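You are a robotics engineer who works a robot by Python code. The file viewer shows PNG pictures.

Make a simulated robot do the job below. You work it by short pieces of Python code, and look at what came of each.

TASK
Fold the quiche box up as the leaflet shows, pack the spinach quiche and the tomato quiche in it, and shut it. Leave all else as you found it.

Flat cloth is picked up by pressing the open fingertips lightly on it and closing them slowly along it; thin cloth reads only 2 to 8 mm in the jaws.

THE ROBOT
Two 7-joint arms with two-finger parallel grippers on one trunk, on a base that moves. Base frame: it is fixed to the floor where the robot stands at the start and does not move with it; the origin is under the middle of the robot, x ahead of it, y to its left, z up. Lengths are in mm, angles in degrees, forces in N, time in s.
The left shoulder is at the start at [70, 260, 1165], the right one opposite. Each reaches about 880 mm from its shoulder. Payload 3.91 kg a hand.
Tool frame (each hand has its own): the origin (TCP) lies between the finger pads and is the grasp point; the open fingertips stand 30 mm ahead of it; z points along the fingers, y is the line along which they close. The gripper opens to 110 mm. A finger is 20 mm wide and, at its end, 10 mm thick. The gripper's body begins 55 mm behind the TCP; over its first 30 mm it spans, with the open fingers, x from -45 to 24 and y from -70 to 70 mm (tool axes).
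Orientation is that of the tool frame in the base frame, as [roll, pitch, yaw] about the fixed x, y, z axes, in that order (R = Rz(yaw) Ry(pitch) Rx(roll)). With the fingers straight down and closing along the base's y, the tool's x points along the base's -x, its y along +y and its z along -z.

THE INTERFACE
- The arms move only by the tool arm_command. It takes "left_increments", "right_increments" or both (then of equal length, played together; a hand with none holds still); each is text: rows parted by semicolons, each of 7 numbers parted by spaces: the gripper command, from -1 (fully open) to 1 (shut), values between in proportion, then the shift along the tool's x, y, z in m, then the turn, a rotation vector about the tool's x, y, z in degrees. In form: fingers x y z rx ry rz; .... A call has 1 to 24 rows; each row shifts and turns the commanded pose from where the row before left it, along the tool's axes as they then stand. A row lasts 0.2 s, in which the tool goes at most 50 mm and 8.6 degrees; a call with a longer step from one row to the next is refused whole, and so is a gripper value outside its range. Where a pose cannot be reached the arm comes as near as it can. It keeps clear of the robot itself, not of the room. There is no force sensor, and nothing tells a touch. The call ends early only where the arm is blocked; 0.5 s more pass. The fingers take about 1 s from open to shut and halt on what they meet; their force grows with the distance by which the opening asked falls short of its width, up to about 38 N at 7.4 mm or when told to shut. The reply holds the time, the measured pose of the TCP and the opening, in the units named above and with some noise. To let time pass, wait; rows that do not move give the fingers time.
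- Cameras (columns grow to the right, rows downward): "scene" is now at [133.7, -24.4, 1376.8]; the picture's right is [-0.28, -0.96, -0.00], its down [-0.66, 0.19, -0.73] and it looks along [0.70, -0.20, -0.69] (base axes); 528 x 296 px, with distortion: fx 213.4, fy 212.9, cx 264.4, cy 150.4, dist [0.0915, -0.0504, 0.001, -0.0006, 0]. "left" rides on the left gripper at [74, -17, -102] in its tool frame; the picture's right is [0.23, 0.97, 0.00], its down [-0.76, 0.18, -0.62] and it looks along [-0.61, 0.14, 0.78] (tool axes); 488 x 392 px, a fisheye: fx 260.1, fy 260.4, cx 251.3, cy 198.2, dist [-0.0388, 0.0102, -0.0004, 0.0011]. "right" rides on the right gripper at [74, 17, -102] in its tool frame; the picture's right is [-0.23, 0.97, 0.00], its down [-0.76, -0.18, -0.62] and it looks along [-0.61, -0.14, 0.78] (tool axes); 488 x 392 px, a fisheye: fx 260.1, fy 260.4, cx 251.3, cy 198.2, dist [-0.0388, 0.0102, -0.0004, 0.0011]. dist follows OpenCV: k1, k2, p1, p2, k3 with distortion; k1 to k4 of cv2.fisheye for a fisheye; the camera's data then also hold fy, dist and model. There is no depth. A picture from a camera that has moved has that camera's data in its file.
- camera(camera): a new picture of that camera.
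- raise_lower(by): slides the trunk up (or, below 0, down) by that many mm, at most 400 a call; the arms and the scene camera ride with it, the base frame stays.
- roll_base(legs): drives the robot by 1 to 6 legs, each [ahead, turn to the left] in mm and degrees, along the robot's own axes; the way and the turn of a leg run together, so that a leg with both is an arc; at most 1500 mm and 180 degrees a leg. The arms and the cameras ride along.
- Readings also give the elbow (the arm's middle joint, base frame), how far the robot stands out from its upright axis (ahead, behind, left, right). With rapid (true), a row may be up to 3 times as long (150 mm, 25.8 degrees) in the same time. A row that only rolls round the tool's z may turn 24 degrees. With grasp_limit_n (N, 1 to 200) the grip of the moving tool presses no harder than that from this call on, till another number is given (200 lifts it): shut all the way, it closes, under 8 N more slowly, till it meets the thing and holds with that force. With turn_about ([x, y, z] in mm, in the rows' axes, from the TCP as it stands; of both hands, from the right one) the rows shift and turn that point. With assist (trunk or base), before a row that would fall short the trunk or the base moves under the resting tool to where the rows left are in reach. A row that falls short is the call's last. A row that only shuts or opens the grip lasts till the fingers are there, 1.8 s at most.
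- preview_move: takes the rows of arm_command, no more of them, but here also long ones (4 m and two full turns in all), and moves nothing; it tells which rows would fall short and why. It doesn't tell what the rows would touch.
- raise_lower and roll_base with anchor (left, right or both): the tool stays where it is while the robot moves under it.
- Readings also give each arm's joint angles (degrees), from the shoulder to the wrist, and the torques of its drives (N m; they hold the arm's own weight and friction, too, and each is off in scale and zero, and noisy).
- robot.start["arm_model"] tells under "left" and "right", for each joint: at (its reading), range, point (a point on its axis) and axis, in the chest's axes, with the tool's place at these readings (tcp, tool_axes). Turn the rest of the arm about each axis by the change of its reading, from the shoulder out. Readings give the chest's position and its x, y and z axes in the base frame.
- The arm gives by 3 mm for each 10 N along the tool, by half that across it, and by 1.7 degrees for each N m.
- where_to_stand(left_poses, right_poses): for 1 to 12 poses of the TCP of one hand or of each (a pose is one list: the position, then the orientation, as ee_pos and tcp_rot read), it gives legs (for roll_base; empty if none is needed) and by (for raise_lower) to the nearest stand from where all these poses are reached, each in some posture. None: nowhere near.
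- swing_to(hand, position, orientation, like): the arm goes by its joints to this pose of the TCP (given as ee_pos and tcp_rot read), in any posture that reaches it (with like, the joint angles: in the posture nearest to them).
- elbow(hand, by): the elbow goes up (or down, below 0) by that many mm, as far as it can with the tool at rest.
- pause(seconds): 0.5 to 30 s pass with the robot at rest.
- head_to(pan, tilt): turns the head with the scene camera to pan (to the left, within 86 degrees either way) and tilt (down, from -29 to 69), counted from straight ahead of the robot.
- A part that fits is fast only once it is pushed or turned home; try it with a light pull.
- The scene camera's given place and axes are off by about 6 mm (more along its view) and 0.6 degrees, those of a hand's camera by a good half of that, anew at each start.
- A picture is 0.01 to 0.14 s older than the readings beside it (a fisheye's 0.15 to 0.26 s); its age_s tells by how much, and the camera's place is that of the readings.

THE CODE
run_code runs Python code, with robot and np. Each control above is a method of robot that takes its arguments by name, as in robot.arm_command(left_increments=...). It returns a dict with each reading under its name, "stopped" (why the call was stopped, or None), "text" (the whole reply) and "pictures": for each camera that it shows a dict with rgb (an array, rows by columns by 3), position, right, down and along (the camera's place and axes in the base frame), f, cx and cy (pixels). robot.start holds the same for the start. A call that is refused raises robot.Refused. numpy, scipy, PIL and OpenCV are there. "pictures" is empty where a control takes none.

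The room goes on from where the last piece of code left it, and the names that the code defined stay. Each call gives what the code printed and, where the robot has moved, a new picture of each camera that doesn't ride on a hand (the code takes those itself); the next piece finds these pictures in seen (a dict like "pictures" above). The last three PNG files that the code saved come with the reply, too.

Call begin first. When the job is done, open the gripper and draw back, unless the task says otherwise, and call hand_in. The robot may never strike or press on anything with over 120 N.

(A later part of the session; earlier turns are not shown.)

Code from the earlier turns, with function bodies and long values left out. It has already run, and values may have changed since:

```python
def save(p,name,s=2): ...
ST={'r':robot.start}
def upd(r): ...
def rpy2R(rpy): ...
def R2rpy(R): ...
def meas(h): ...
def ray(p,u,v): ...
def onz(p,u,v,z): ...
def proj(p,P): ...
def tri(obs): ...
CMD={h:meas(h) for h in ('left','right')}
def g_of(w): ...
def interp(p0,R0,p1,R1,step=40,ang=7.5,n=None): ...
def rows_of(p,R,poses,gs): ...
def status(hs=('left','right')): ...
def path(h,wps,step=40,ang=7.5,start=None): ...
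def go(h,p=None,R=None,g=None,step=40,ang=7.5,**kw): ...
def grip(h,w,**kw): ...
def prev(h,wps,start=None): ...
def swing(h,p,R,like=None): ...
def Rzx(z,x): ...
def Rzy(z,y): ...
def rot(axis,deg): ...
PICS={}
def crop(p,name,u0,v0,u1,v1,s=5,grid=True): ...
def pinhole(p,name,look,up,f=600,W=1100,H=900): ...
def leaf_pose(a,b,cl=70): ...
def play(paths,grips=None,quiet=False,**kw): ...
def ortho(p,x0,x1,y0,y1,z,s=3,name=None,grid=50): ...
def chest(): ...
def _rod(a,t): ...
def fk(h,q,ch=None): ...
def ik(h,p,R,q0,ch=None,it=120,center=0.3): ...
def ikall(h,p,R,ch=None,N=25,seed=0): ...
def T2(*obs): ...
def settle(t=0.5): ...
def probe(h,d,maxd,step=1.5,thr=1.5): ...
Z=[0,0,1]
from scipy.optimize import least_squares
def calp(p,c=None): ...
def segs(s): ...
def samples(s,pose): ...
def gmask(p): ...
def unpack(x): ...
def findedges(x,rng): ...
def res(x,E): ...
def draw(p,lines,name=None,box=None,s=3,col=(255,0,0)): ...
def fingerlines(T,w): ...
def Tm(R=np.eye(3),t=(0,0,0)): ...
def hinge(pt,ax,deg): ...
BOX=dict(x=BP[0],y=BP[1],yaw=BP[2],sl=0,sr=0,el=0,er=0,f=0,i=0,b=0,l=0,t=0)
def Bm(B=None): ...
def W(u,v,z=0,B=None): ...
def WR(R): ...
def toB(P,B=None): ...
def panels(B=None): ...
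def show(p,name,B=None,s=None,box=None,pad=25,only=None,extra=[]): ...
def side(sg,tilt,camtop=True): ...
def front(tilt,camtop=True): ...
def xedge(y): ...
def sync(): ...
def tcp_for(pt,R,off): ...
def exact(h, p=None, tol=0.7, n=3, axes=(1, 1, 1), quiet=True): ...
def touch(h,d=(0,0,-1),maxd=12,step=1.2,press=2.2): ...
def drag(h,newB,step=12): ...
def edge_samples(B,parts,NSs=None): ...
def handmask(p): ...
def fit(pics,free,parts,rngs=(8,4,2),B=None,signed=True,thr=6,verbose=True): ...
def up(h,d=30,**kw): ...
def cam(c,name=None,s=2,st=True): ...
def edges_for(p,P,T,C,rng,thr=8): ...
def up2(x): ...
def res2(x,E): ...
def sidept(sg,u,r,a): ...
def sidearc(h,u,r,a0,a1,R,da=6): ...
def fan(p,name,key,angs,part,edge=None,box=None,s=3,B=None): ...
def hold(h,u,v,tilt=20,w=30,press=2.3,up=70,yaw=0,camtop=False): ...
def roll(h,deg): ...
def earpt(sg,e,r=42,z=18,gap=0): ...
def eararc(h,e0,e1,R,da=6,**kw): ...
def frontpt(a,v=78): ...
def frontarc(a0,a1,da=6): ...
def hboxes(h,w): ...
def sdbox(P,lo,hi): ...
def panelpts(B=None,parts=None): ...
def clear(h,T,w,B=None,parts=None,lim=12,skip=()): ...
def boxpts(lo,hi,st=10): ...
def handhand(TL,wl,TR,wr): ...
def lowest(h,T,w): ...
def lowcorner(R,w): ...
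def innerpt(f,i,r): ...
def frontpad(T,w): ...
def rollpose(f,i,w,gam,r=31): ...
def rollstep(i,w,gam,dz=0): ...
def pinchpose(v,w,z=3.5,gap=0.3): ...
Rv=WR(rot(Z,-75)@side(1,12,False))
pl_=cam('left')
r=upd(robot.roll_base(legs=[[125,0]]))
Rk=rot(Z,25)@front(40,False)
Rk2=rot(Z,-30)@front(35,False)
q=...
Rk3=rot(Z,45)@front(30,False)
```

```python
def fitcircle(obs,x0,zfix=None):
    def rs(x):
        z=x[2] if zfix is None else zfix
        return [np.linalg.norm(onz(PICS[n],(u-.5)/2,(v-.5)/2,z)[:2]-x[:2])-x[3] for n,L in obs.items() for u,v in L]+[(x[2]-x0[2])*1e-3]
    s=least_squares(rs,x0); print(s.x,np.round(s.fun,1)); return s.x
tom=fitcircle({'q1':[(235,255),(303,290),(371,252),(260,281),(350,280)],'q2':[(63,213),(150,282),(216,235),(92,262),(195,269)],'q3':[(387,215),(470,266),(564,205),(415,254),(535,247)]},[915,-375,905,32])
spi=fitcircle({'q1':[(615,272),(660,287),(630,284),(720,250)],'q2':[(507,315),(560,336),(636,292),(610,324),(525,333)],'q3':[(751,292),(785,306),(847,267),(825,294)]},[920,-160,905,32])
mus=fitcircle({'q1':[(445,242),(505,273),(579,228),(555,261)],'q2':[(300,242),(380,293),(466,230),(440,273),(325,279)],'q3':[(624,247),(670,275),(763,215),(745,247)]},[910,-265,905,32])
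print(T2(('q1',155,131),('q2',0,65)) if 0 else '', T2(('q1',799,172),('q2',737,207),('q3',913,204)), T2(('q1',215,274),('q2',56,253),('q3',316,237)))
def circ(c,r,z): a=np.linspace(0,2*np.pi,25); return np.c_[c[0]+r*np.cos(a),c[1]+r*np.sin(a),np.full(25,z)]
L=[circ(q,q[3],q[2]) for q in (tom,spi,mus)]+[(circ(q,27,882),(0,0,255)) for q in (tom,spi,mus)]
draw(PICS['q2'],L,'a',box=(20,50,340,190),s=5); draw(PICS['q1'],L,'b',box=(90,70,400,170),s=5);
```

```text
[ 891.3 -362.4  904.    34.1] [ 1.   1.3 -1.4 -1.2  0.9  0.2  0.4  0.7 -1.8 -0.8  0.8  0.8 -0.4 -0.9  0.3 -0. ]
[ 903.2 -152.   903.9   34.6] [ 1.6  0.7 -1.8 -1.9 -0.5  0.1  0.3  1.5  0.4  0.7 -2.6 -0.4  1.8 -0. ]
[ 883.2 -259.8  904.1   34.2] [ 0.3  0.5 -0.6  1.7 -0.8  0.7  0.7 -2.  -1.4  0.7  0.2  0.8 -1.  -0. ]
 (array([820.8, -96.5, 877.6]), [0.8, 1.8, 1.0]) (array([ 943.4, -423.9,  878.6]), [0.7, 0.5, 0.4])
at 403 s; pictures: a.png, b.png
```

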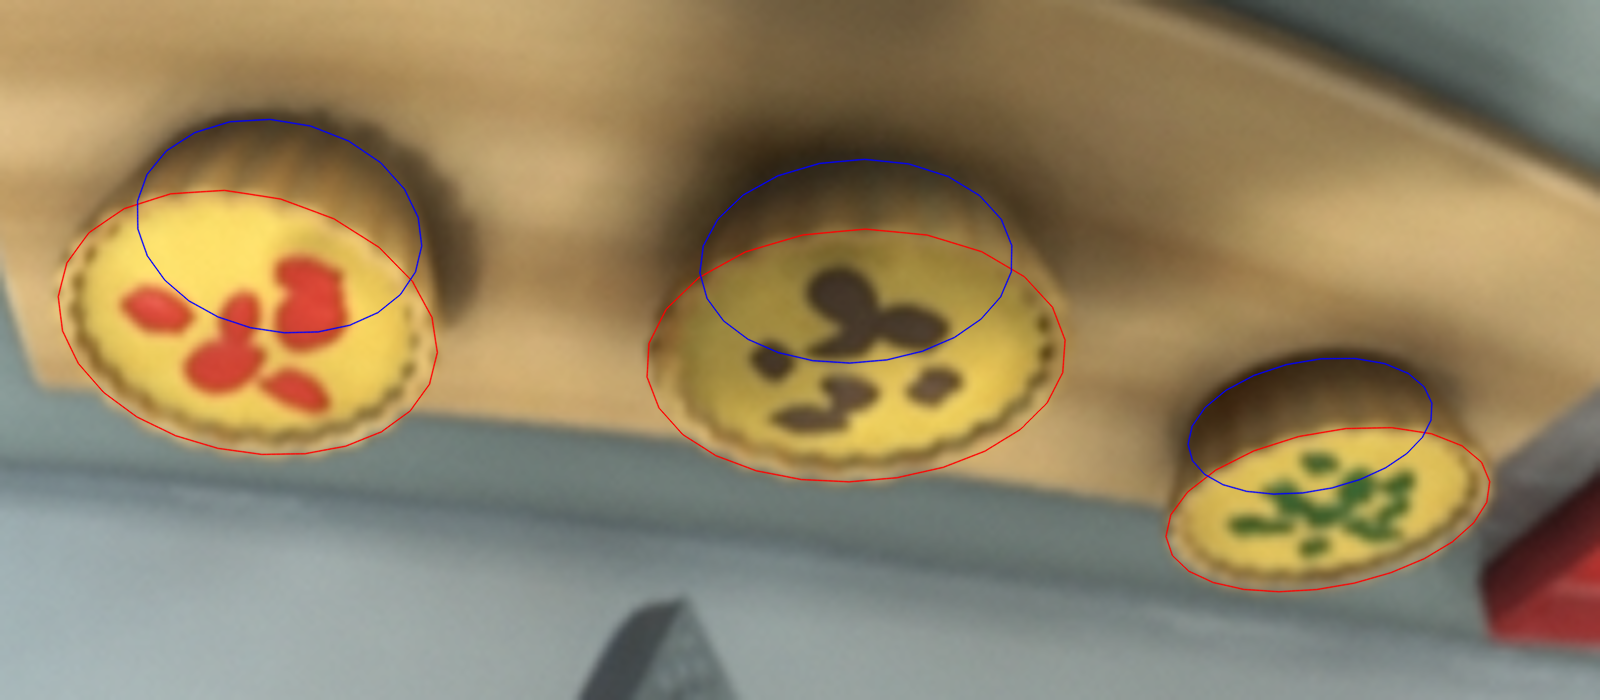

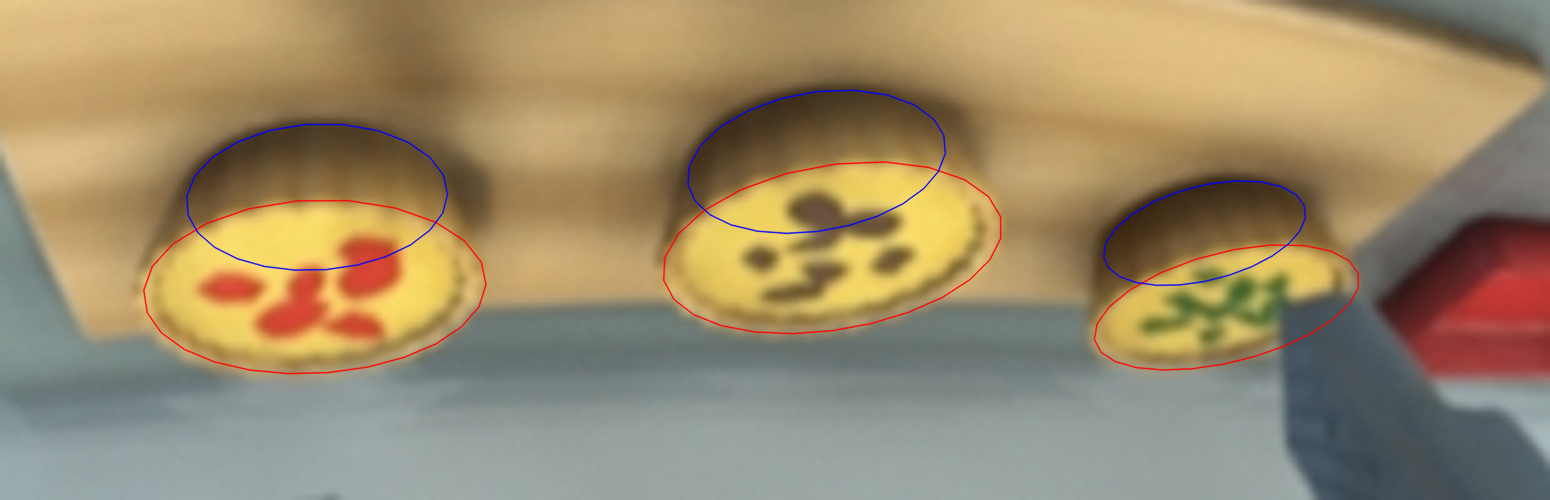

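```python
go('right',[700,-400,1030],Rk,g=1)
Rb=WR(side(-1,45))
swing('right',tcp_for(W(130,-150,70),Rb,(10,0,30)),Rb,like=[66,45,-85,80,-45,10,-140])
Rg=WR(side(1,52,False))
go('left',tcp_for(W(-51,60,95),Rg,(0,0,30)),Rg,g=g_of(30))
pl_=cam('left'); pr_=cam('right'); ps_=cam('scene')
print(fit([ps_],['x','y','yaw'],['b','l','t'])); print(fit([pr_],['x','y','yaw'],['b','l','t'])); 
show(pl_,'a',box=(100,0,460,280),s=2); show(pr_,'b',box=(60,0,420,280),s=2)
Tg=(tcp_for(W(-51,45,28),Rg,(0,0,30)),Rg)
for b,l in ((0,0),(90,8),(128,10)): print(b,clear('left',Tg,6,{**BOX,'b':b,'l':l},lim=15))
print(lowest('left',Tg,6),ik('left',*Tg,ST['r']['left_joint angles'])[:3])
```

```text
right pos [ 697.7 -399.9 1031.5] rpy [-179.6   39.6 -154.8] open 0.3 err [-2.3  0.1  1.5] [-0.4  0.2 -0.1] J [  92.   34. -101.   90.  -45.  -17.  114.]
right pos [ 585.  -369.   953.8] rpy [179.8 -45.2  88.5] open 0.3 err [-0.3 -0.5 -1.1] [ 0.2 -0.1 -0.1] J [  72.   38.  -83.   83.  -53.   20. -135.]
left pos [413.8 -97.5 984.6] rpy [-179.9   52.    88.8] open 29.9 err [2.5 4.3 0.4] [0.  0.1 0.3] J [  79.   52. -103.  129.  -27.   -1.   68.]
fit {'x': 460.4, 'y': -187.41, 'yaw': -1.48} [76] med 0.01
{'x': 460.4, 'y': -187.41, 'yaw': -1.48}
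fit {'x': 459.78, 'y': -184.98, 'yaw': -1.7} [41] med 0.04
{'x': 459.78, 'y': -184.98, 'yaw': -1.7}
0 [('sl', 'tip+', 14.0), ('sl', 'tip-', 14.2), ('sl', 'fin+', 2.4), ('sl', 'fin-', 3.1), ('el', 'tip+', 2.9), ('el', 'tip-', 1.5), ('el', 'fin+', 2.9), ('el', 'fin-', 1.6), ('f', 'tip+', 4.7), ('f', 'tip-', -0.3), ('f', 'fin+', 4.7), ('f', 'fin-', -0.3), ('i', 'tip+', 0.2), ('i', 'tip-', 4.2), ('i', 'fin+', 0.3), ('i', 'fin-', 4.2)]
90 [('sl', 'tip+', 14.0), ('sl', 'tip-', 14.2), ('sl', 'fin+', 2.4), ('sl', 'fin-', 3.1), ('el', 'tip+', 2.9), ('el', 'tip-', 1.5), ('el', 'fin+', 2.9), ('el', 'fin-', 1.6), ('f', 'tip+', 4.7), ('f', 'tip-', -0.3), ('f', 'fin+', 4.7), ('f', 'fin-', -0.3), ('i', 'tip+', 0.2), ('i', 'tip-', 4.2), ('i', 'fin+', 0.3), ('i', 'fin-', 4.2)]
128 [('sl', 'tip+', 14.0), ('sl', 'tip-', 14.2), ('sl', 'fin+', 2.4), ('sl', 'fin-', 3.1), ('el', 'tip+', 2.9), ('el', 'tip-', 1.5), ('el', 'fin+', 2.9), ('el', 'fin-', 1.6), ('f', 'tip+', 4.7), ('f', 'tip-', -0.3), ('f', 'fin+', 4.7), ('f', 'fin-', -0.3), ('i', 'tip+', 0.2), ('i', 'tip-', 4.2), ('i', 'fin+', 0.3), ('i', 'fin-', 4.2), ('l', 'fin+', 9.1), ('l', 'body', 4.6), ('t', 'body', 6.6)]
{'tip+': 20.9, 'tip-': 20.9, 'fin+': 39.3, 'fin-': 39.3, 'body': 62.2, 'body2': 75.9, 'wrist': 84.5, 'cam': 21.0} (array([ 51. ,  46.8, -75.3, 121.3, -42.1,  -5.4,  56. ]), np.float64(1.452244370742908e-06), np.float64(22.713299569157073))
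at 413 s; pictures: scene, a.png, b.png
```

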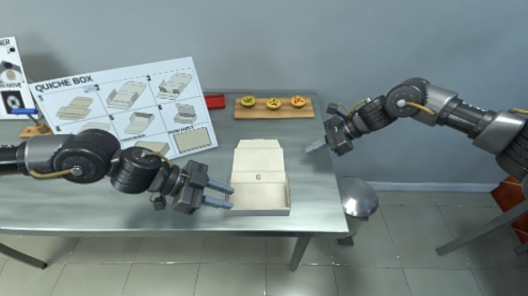

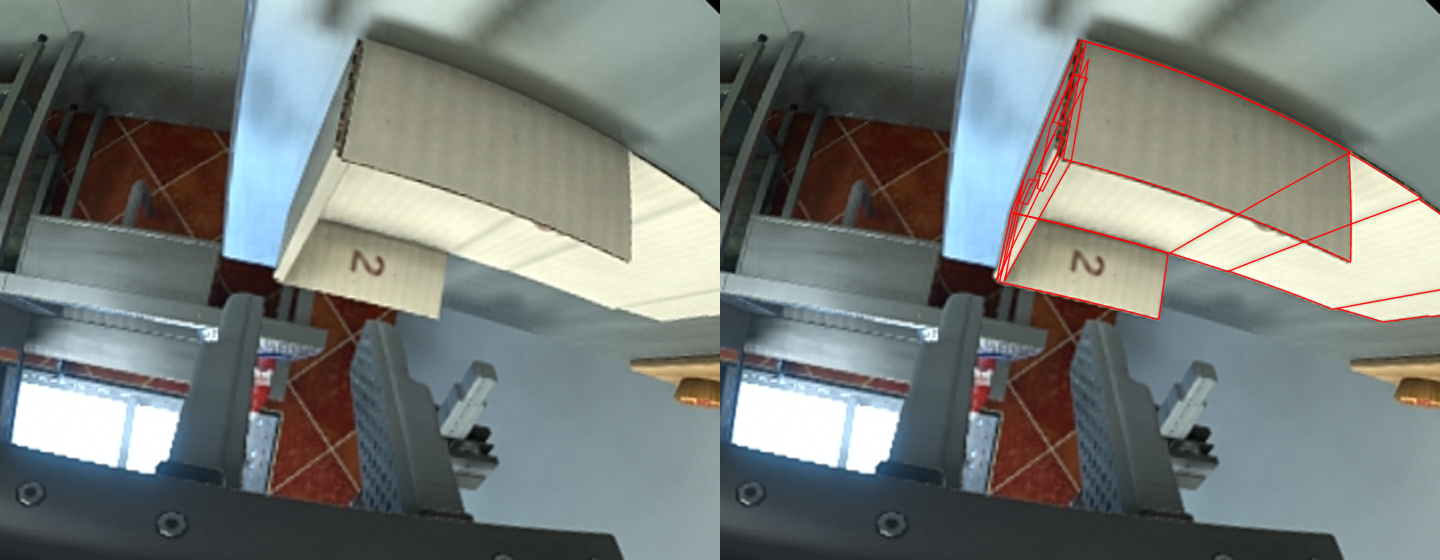

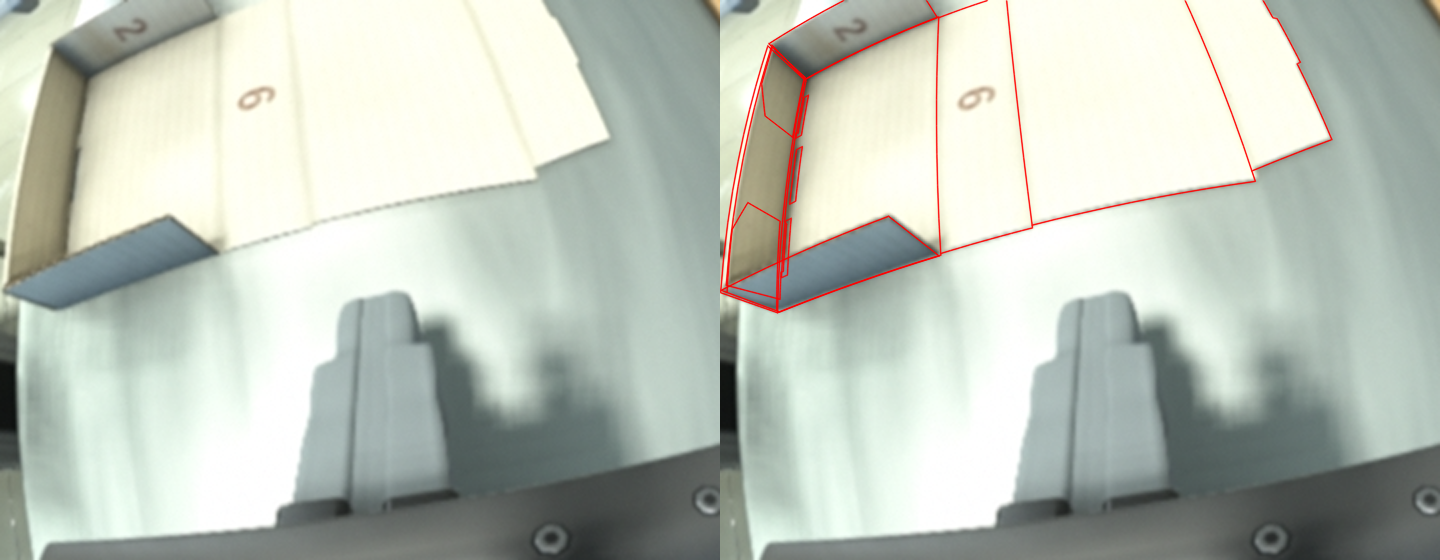

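```python
Rg=WR(side(1,54,False)); Tg=(tcp_for(W(-51,45,30),Rg,(0,0,30)),Rg)
go('left',Tg[0]+[0,0,40],Rg,step=15,quiet=True); exact('left',Tg[0]+[0,0,40]); go('left',CMD['left'][0]+[0,0,-40],step=8,quiet=True); exact('left',Tg[0],quiet=False)
grip('left',12,quiet=True); grip('left',None,grasp_limit_n=28); settle()
TG0=CMD['left']
def pitchpose(T,deg):
    ax=WR(np.array([0,1,0.])); c=W(-54.25,0,-0.75); Q=rot(ax,-deg); return (Q@(T[0]-c)+c,Q@T[1])
play({'left':[pitchpose(TG0,a) for a in (2,4,6,8,10,11)]})
pl_=cam('left'); pr_=cam('right')
Bt={**BOX,'pitch':-11,'dz':54.25*np.sin(np.radians(11)),'x':BOX['x']-1}
show(pl_,'a',B=Bt,box=(100,0,460,280),s=2); show(pr_,'b',B=Bt,box=(60,0,420,280),s=2)
```

```text
exact left [-0.5 -0.7  0.4]
left pos [ 410.2 -116.8  918.3] rpy [-179.9   54.2   88.8] open 5.8 err [ 1.7  1.  -1. ] [-0.2  0.1  0.2] J [  69.   48. -104.  121.  -21.   -2.   57.]
left pos [ 401.9 -115.3  918.4] rpy [161.8  52.8  74. ] open 5.8 err [ 2.8  2.3 -0.2] [-0.2  0.1  0.2] J [  66.   49. -105.  126.  -15.  -12.   46.]
at 423 s; pictures: scene, a.png, b.png
```

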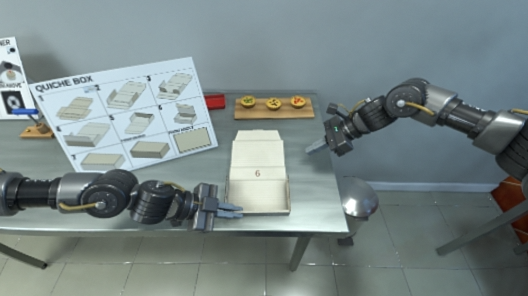

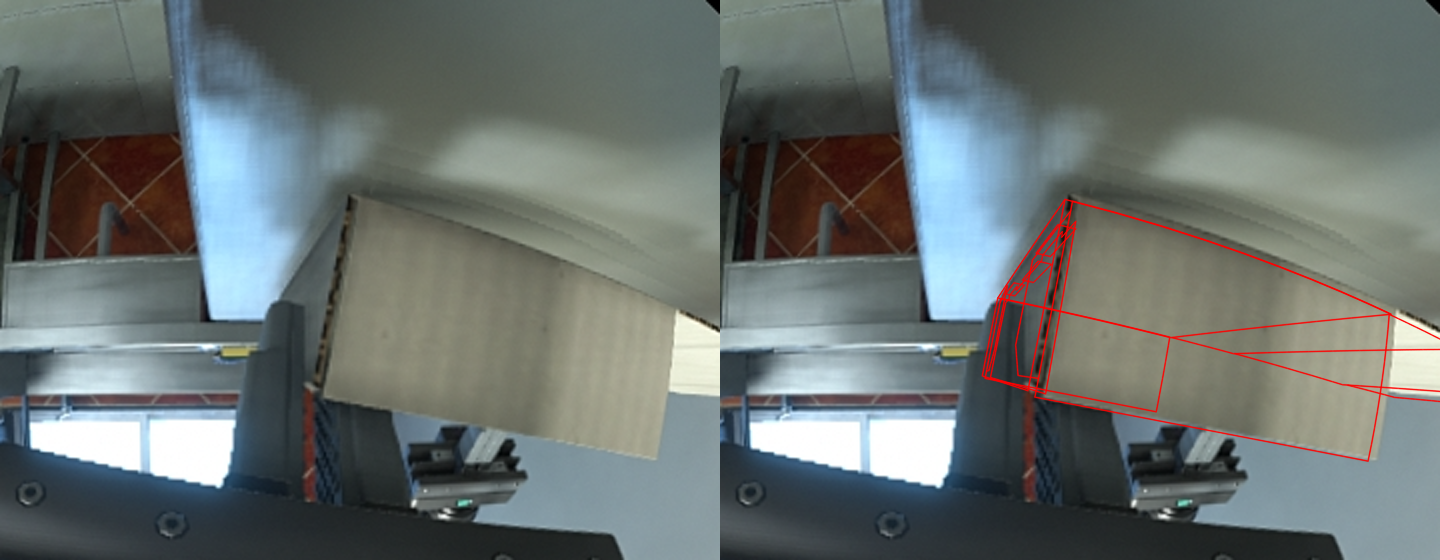

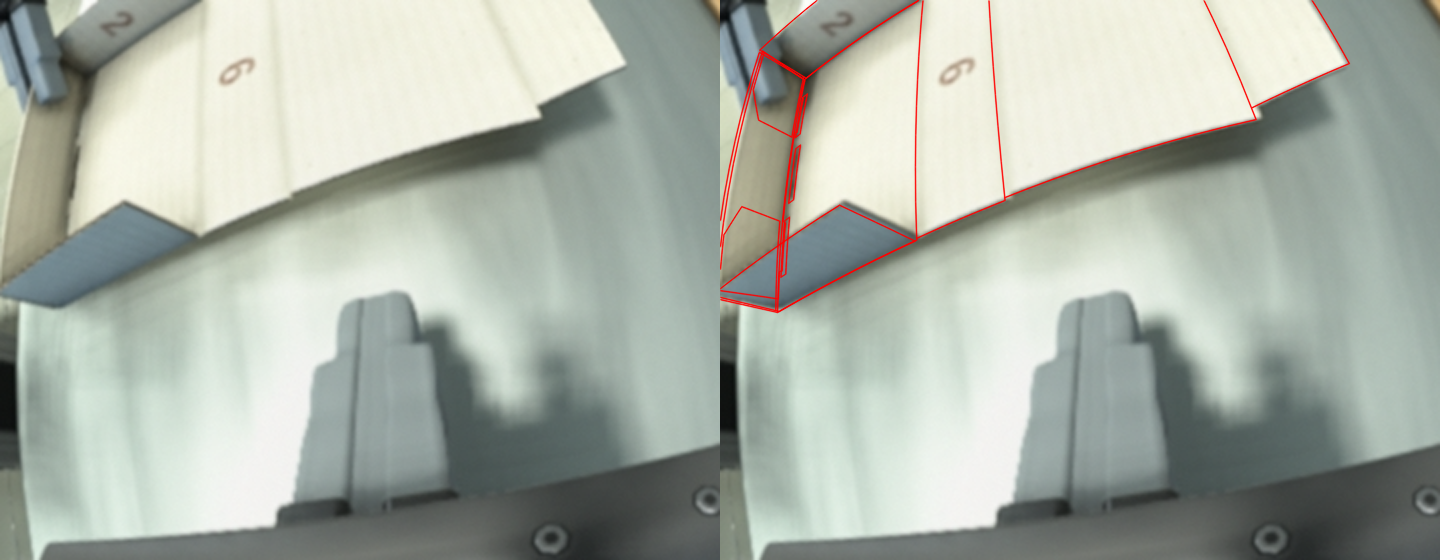

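```python
BOX['x']+=1.5
def RT(u,v,z): return (tcp_for(W(u,v,z),Rb,(10,0,30)),Rb)
go('right',*RT(130,-108,18),step=15); go('right',*RT(130,-76,18),step=8)
play({'left':[pitchpose(TG0,a) for a in (9,7,5,3,1,0)]}); go('left',CMD['left'][0]+[0,0,-1.5])
def lidpt(psi,rho=66):
    a=np.radians(psi); return RT(54+rho*np.cos(a)+0.75*np.sin(a)+10,-76,rho*np.sin(a)-0.75*np.cos(a)-11)
play({'right':[lidpt(a,np.interp(a,[25,70],[70,70])) for a in range(28,75,5)]})
pl_=cam('left'); ps_=cam('scene'); B={**BOX,'b':70,'l':10}
show(pl_,'a',B=B,box=(200,60,488,300),s=3); show(ps_,'b',B=B)
```

```text
right pos [ 588.5 -328.2  901.7] rpy [179.9 -45.2  88.5] open 0.3 err [ 0.6 -1.7 -1.2] [ 0.2 -0.1 -0. ] J [  69.   32.  -84.   79.  -50.   17. -136.]
right pos [ 587.8 -294.7  902.3] rpy [179.9 -45.2  88.4] open 0.3 err [-0.9 -0.2 -0.6] [ 0.2 -0.1 -0.1] J [  69.   29.  -84.   79.  -49.   14. -134.]
left pos [ 410.1 -115.7  918. ] rpy [179.4  54.3  88.2] open 5.9 err [ 1.6  2.1 -1.3] [-0.3 -0.3  0.2] J [  69.   48. -104.  122.  -20.   -3.   57.]
left pos [ 410.1 -115.8  917.7] rpy [179.4  54.2  88.2] open 5.9 err [ 1.6  2.  -0.1] [-0.2 -0.3  0.2] J [  69.   48. -104.  121.  -20.   -3.   57.]
right pos [ 543.4 -293.4  940.6] rpy [179.8 -45.2  88.5] open 0.3 err [-0.5 -0.1 -0. ] [ 0.2 -0.1 -0.1] J [  69.   34.  -81.   95.  -50.    8. -125.]
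at 432 s; pictures: scene, a.png, b.png
```

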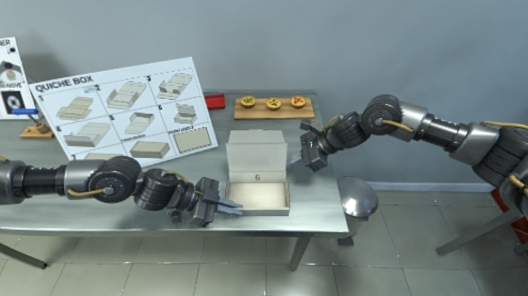

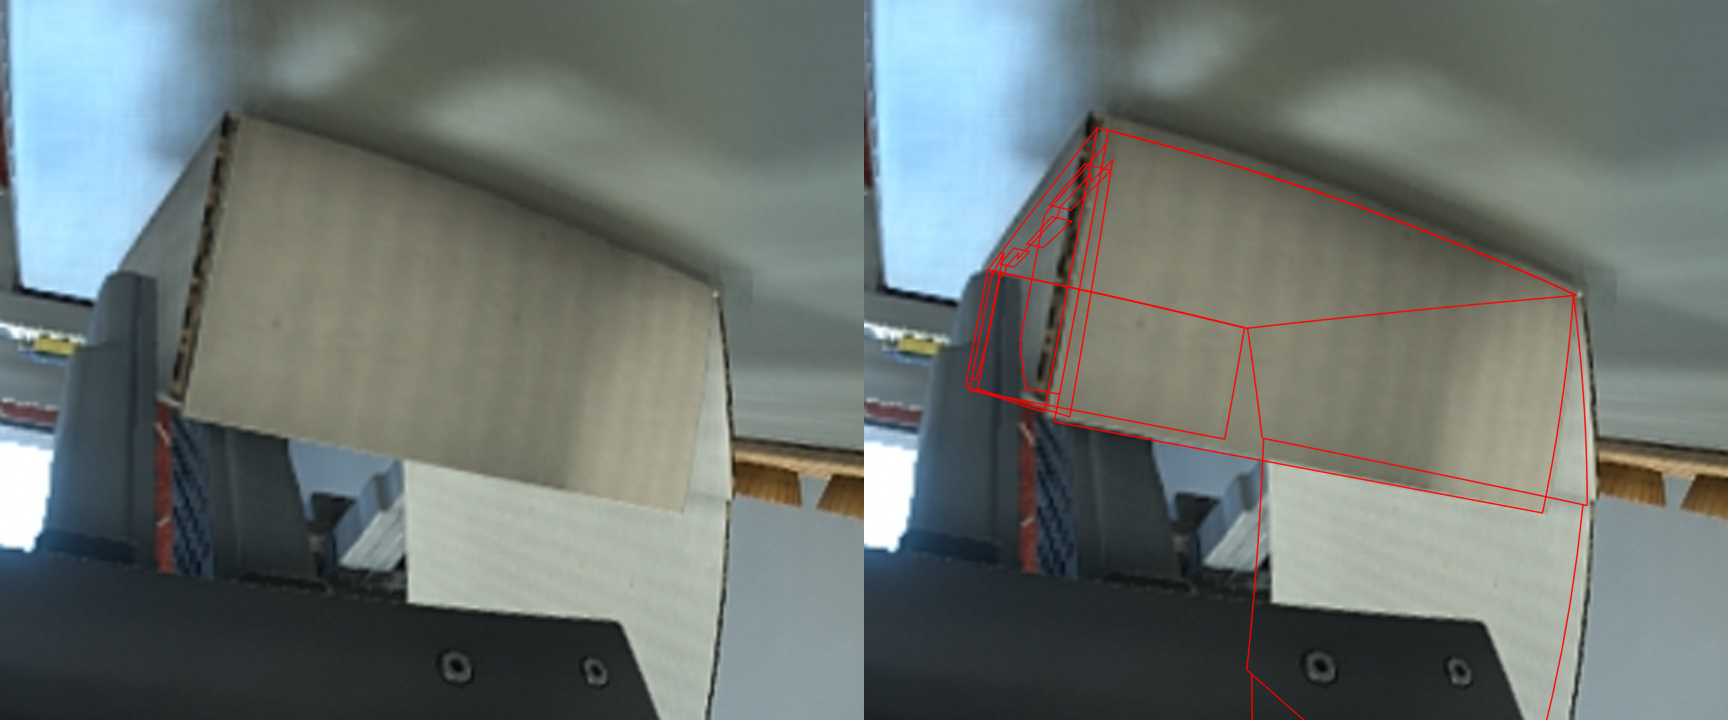

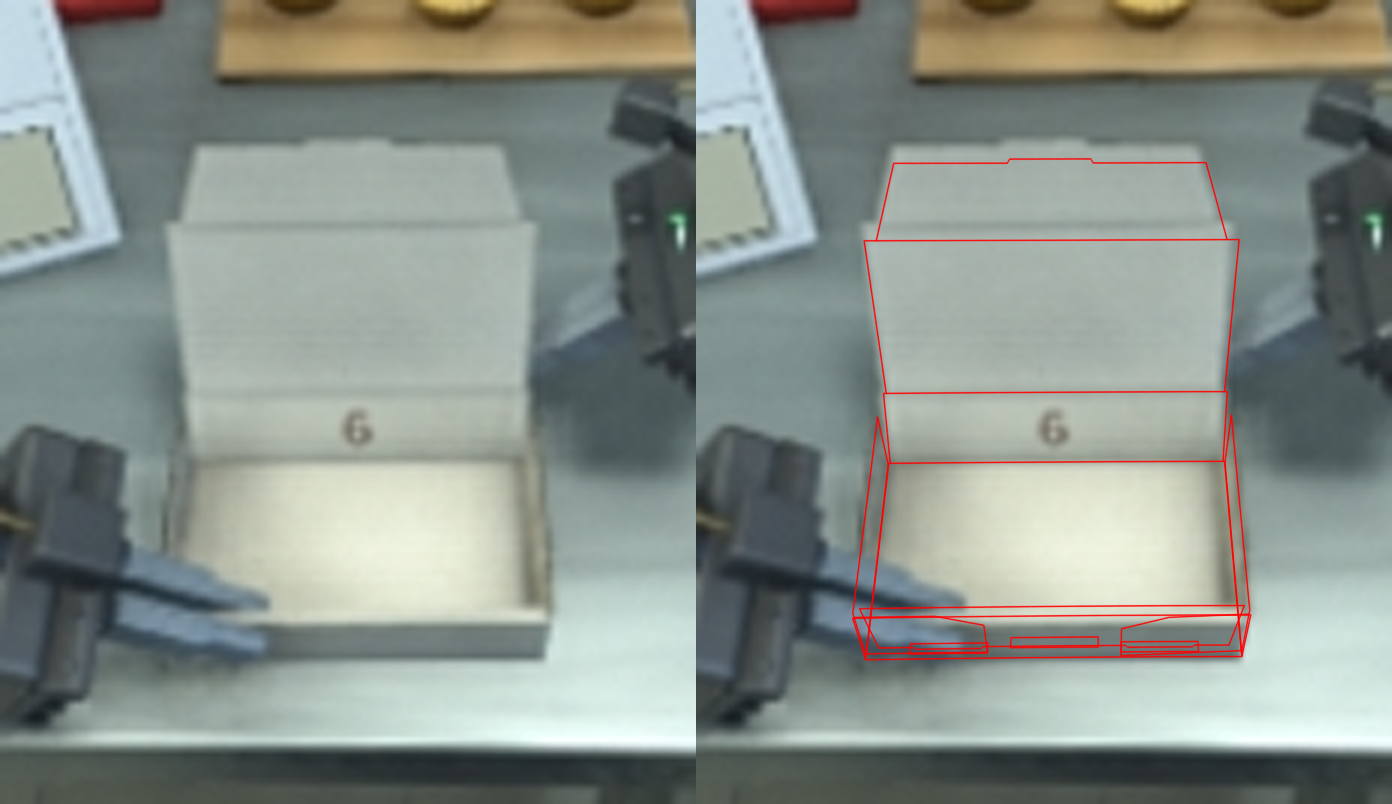

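```python
print(fit([ps_],['b','l'],['l','t'],B=B,rngs=(5,3,2),signed=False))
def lidu(uf,zup=63,v=-72): return RT(uf+10,v,zup)
go('right',*lidu(66,61),step=4,quiet=True); go('right',*lidu(55),step=4)
pl_=cam('left'); B={**BOX,'b':87,'l':8}; show(pl_,'a',B=B,box=(200,60,488,300),s=3)
go('right',*lidu(46),step=3); status(('left',))
pl_=cam('left'); B={**BOX,'b':95,'l':8}; show(pl_,'b',B=B,box=(200,60,488,300),s=3)
pr_=cam('right'); show(pr_,'c',B=B,box=(60,0,420,280),s=2)
```

```text
fit {'b': 82.72, 'l': -13.08} [51] med 0.27
{'b': 82.72, 'l': -13.08}
right pos [ 523.5 -288.9  947.6] rpy [179.6 -45.   88.5] open 0.3 err [-0.4 -0.1 -0.3] [-0.  -0.3 -0.3] J [  69.   36.  -80.  100.  -51.    5. -122.]
right pos [ 515.  -289.3  948.2] rpy [179.6 -45.2  88.5] open 0.3 err [ 0.1 -0.8  0.3] [ 0.2 -0.3 -0.3] J [  68.   36.  -80.  102.  -50.    4. -121.]
left pos [ 408.9 -115.5  918.9] rpy [179.6  54.1  87.9] open 5.9 err [0.4 2.3 1.1] [-0.1 -0.2 -0.2] J [  69.   48. -104.  121.  -21.   -2.   57.]
at 436 s; pictures: scene, a.png, b.png, c.png
```

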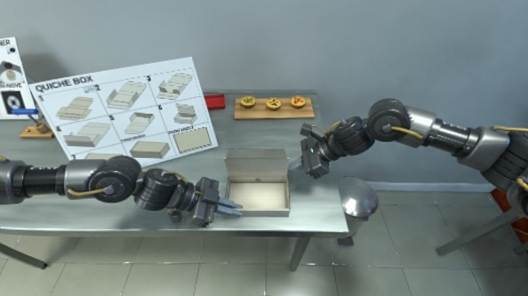

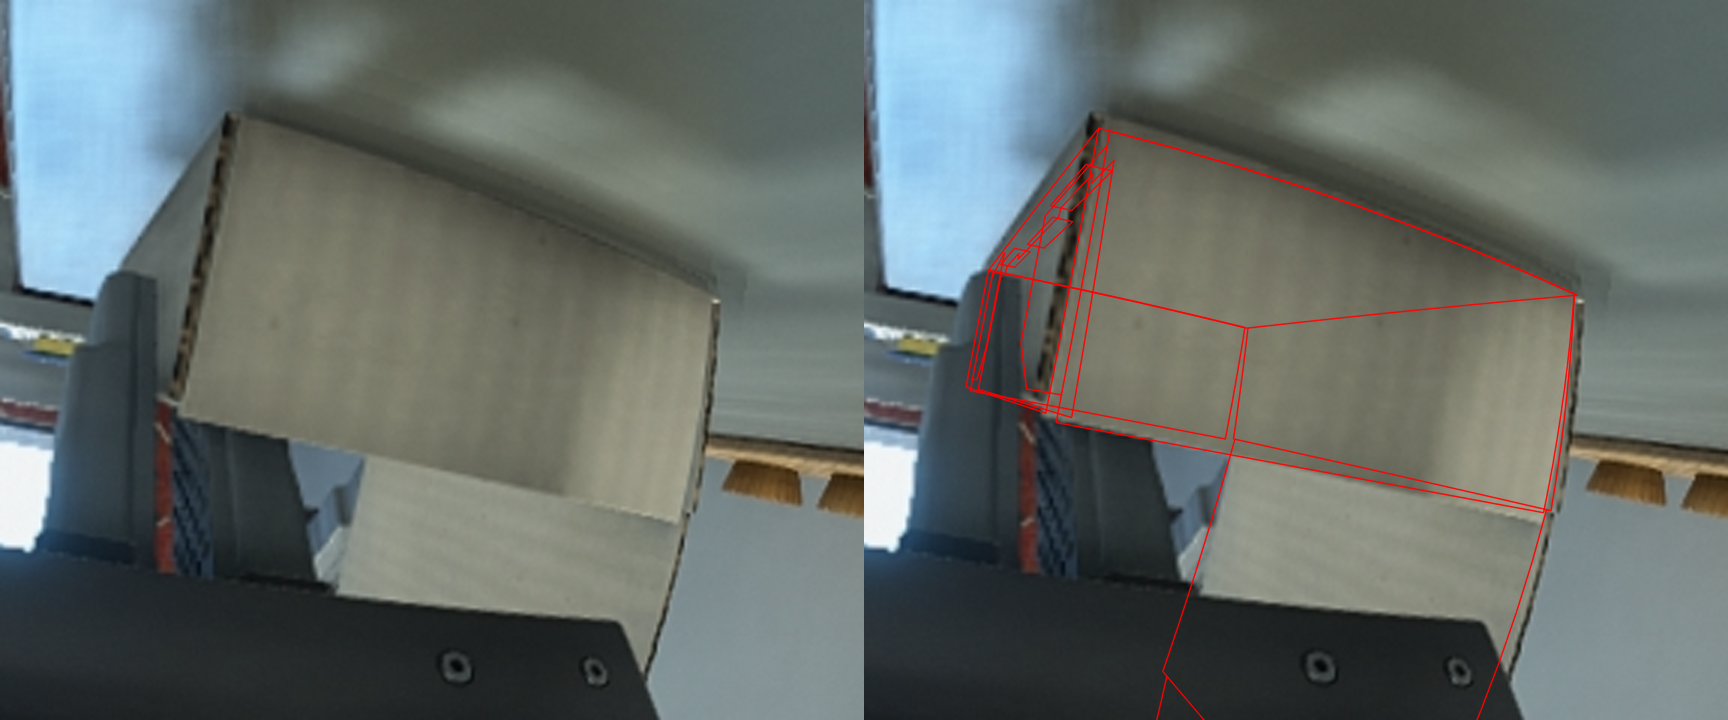

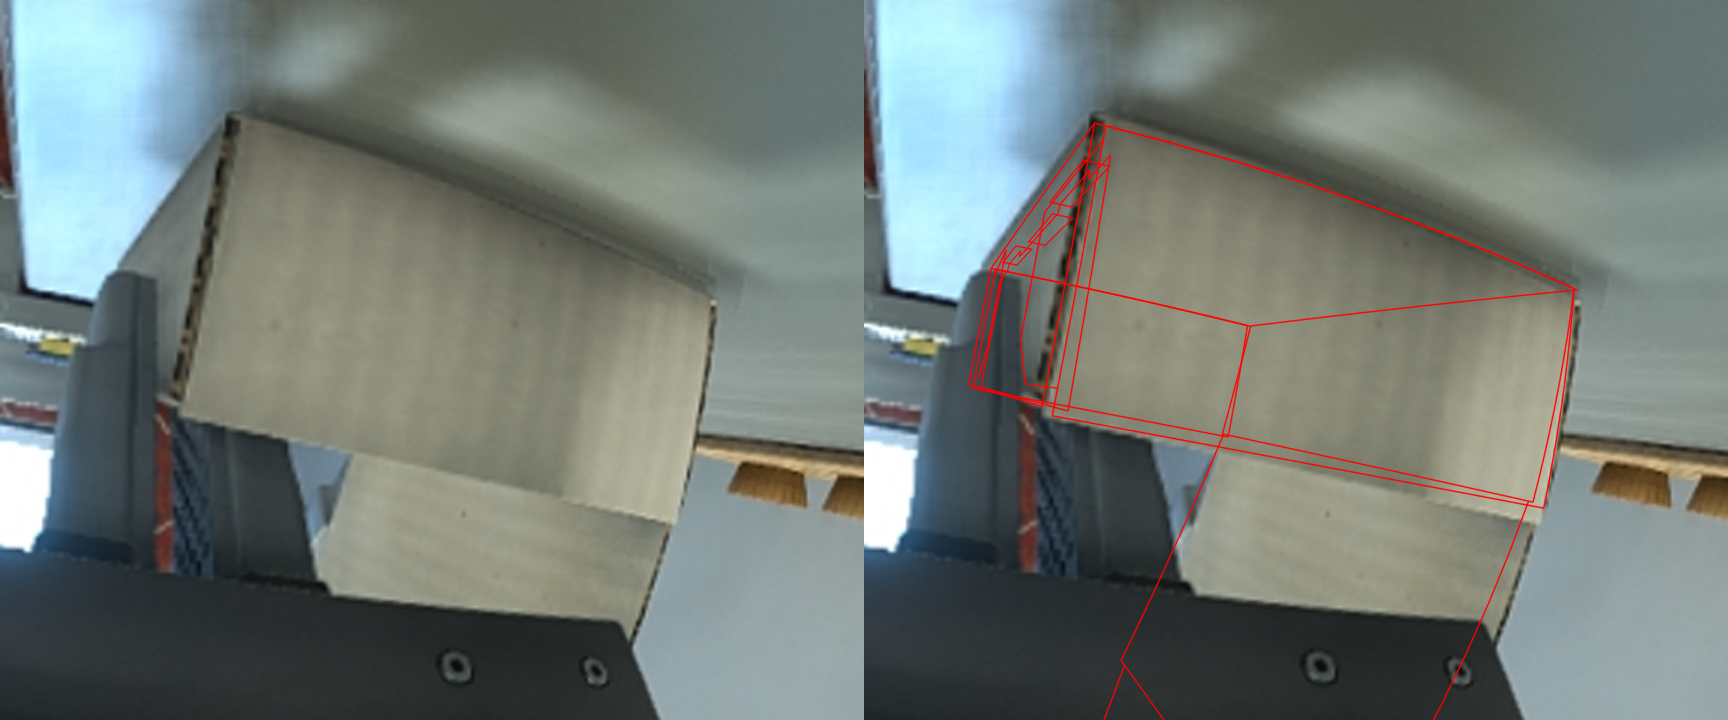

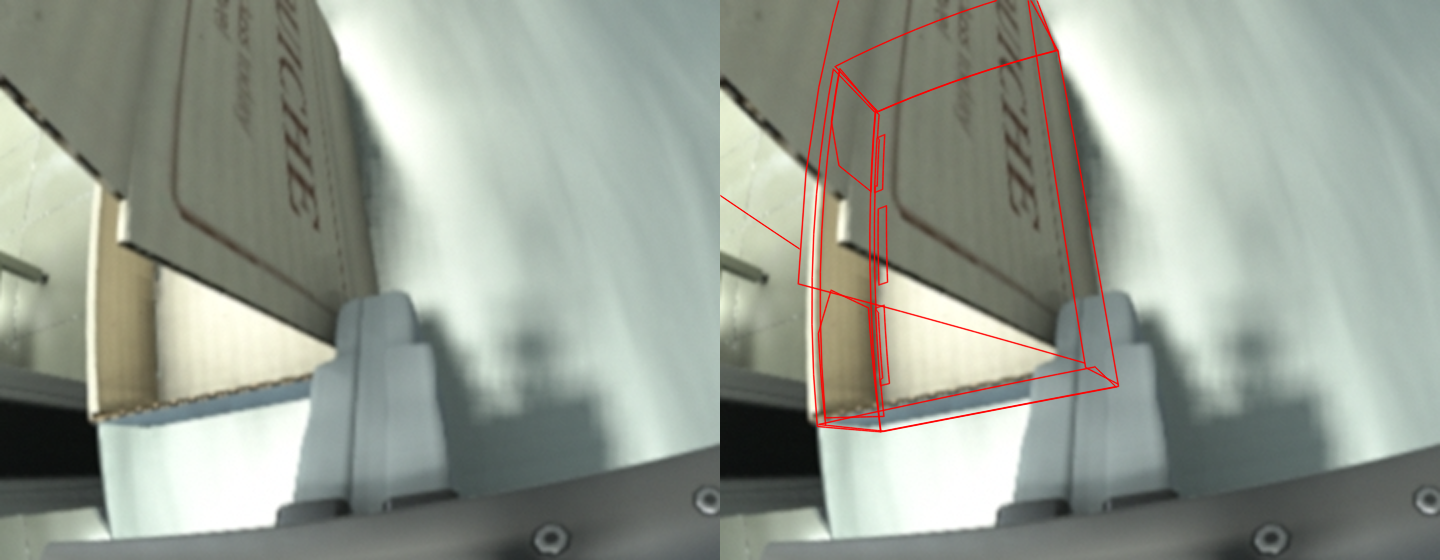

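```python
def pickfit(obs,free,B):
    # obs: (pic,u,v,part,vertex)
    def rs(x):
        pn=panels({**B,**dict(zip(free,x))}); return np.concatenate([proj(p,pn[k][j])[0]-[u,v] for p,u,v,k,j in obs])
    s=least_squares(rs,[B.get(k,0) for k in free]); out={k:round(float(v),1) for k,v in zip(free,s.x)}; print(out,np.round(s.fun,1)); return out
go('right',*lidu(36,62),step=3); status(('left',))
pl_=cam('left'); B={**BOX,'b':103,'l':9}; show(pl_,'b',B=B,box=(200,60,488,300),s=3)
pr_=cam('right'); show(pr_,'c',B=B,box=(60,0,420,280),s=2)
```

```text
right pos [ 509.5 -291.6  947.9] rpy [179.3 -44.8  88.6] open 0.3 err [ 4.6 -3.3  1. ] [-0.2 -0.5 -0.4] J [  68.   37.  -80.  104.  -50.    3. -120.]
left pos [ 407.2 -114.3  918. ] rpy [-179.7   54.2   87.4] open 6.0 err [-1.3  3.5  0.2] [-0.2  0.2 -1.3] J [  69.   48. -104.  121.  -21.   -1.   57.]
at 438 s; pictures: scene, b.png, c.png
```

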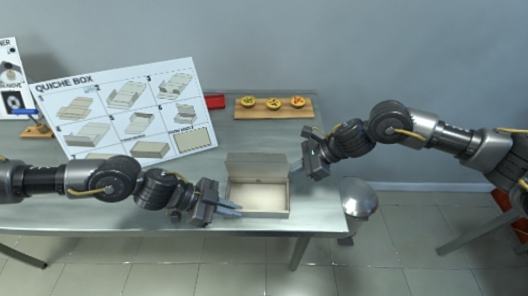

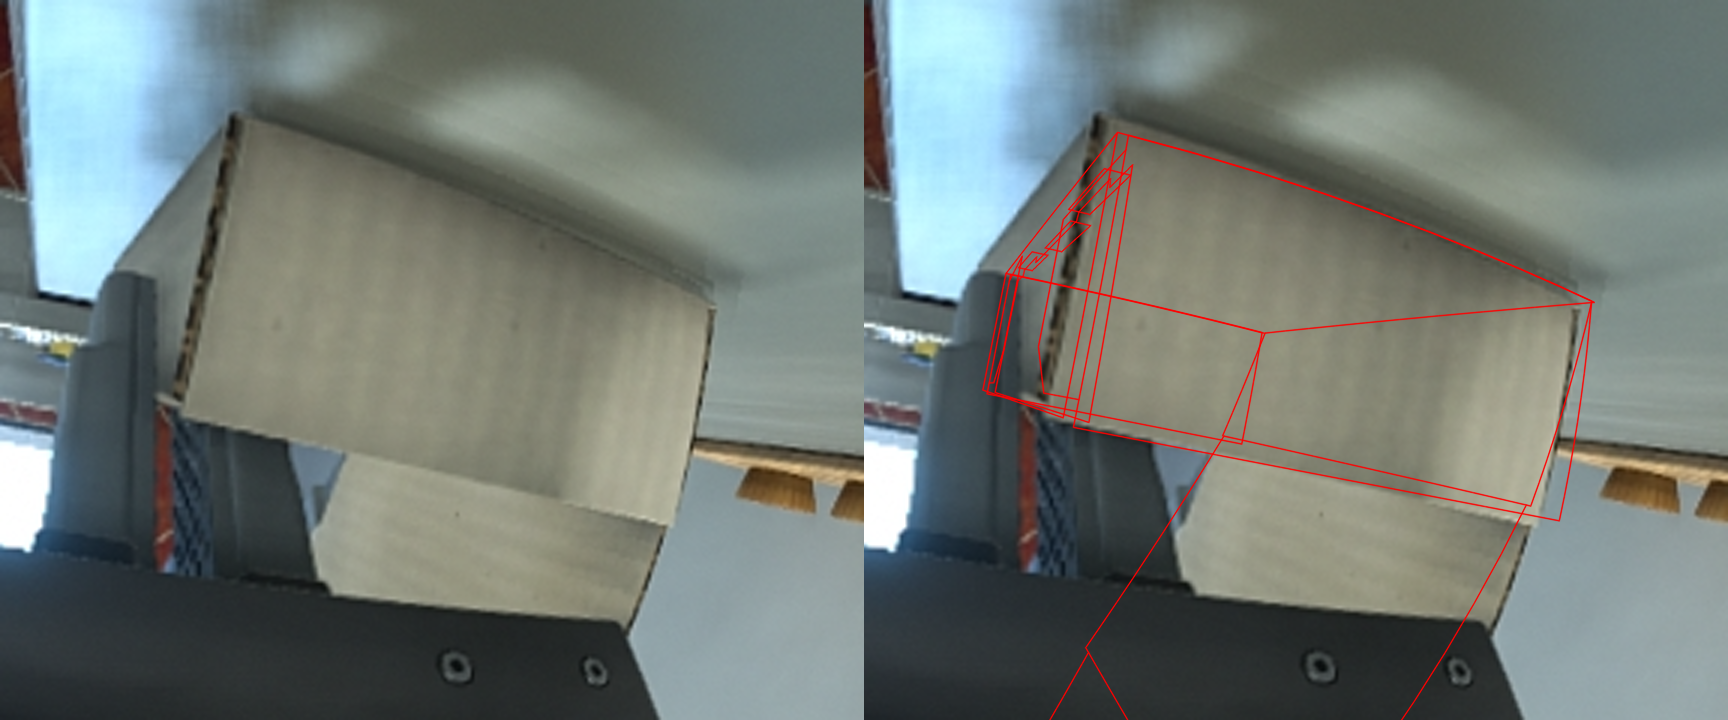

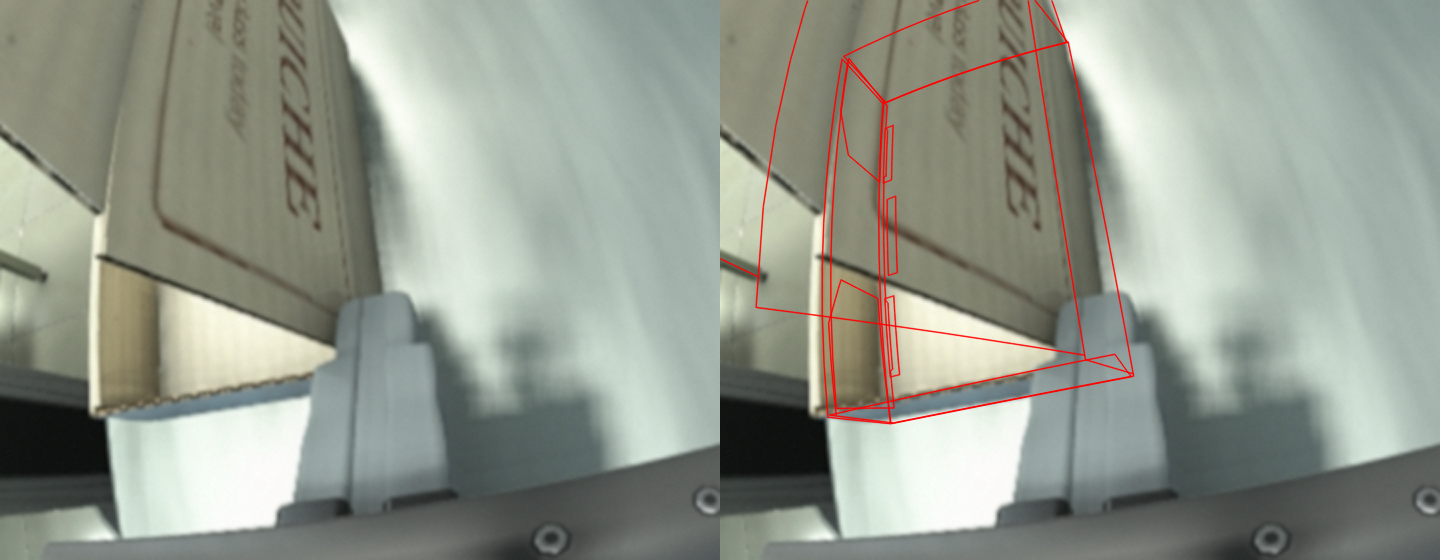

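```python
go('right',*lidu(56,63),step=6); go('right',*lidu(58,88),step=6)
status(('left',))
go('right',*lidu(42,88),step=3)
pl_=cam('left'); B={**BOX,'b':95,'l':15}; show(pl_,'a',B=B,box=(200,60,488,300),s=3)
go('right',*lidu(30,86),step=3); status(('left',))
pl_=cam('left'); B={**BOX,'b':95,'l':30}; show(pl_,'b',B=B,box=(200,60,488,300),s=3)
pr_=cam('right'); show(pr_,'c',B=B,box=(60,0,420,280),s=2)
```

```text
right pos [ 522.4 -286.7  948.2] rpy [-180.   -45.1   88.6] open 0.3 err [-2.5  2.1  0.3] [ 0.1 -0.   0.1] J [  69.   35.  -80.  100.  -51.    6. -122.]
right pos [ 527.5 -289.   971.7] rpy [-180.   -45.1   88.5] open 0.3 err [ 0.6 -0.1 -1.2] [ 0.1 -0.   0. ] J [  71.   36.  -79.  101.  -53.    7. -119.]
left pos [ 409.3 -115.   919.6] rpy [179.9  54.   88.4] open 5.8 err [0.8 2.8 1.8] [-0.  -0.1  0. ] J [  69.   48. -104.  121.  -21.   -2.   57.]
right pos [ 511.5 -288.2  972.1] rpy [179.9 -45.1  88.6] open 0.3 err [ 0.6  0.2 -0.8] [ 0.1 -0.1  0.1] J [  70.   37.  -79.  105.  -52.    5. -118.]
right pos [ 499.6 -289.8  970.5] rpy [179.8 -45.   88.5] open 0.3 err [ 0.7 -1.7 -0.4] [-0.  -0.1 -0.1] J [  69.   38.  -79.  108.  -52.    3. -116.]
left pos [ 408.6 -115.1  919.5] rpy [179.6  54.   87.7] open 5.8 err [0.1 2.7 1.7] [-0.  -0.2 -0.4] J [  69.   48. -104.  121.  -21.   -2.   57.]
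at 445 s; pictures: scene, a.png, b.png, c.png
```

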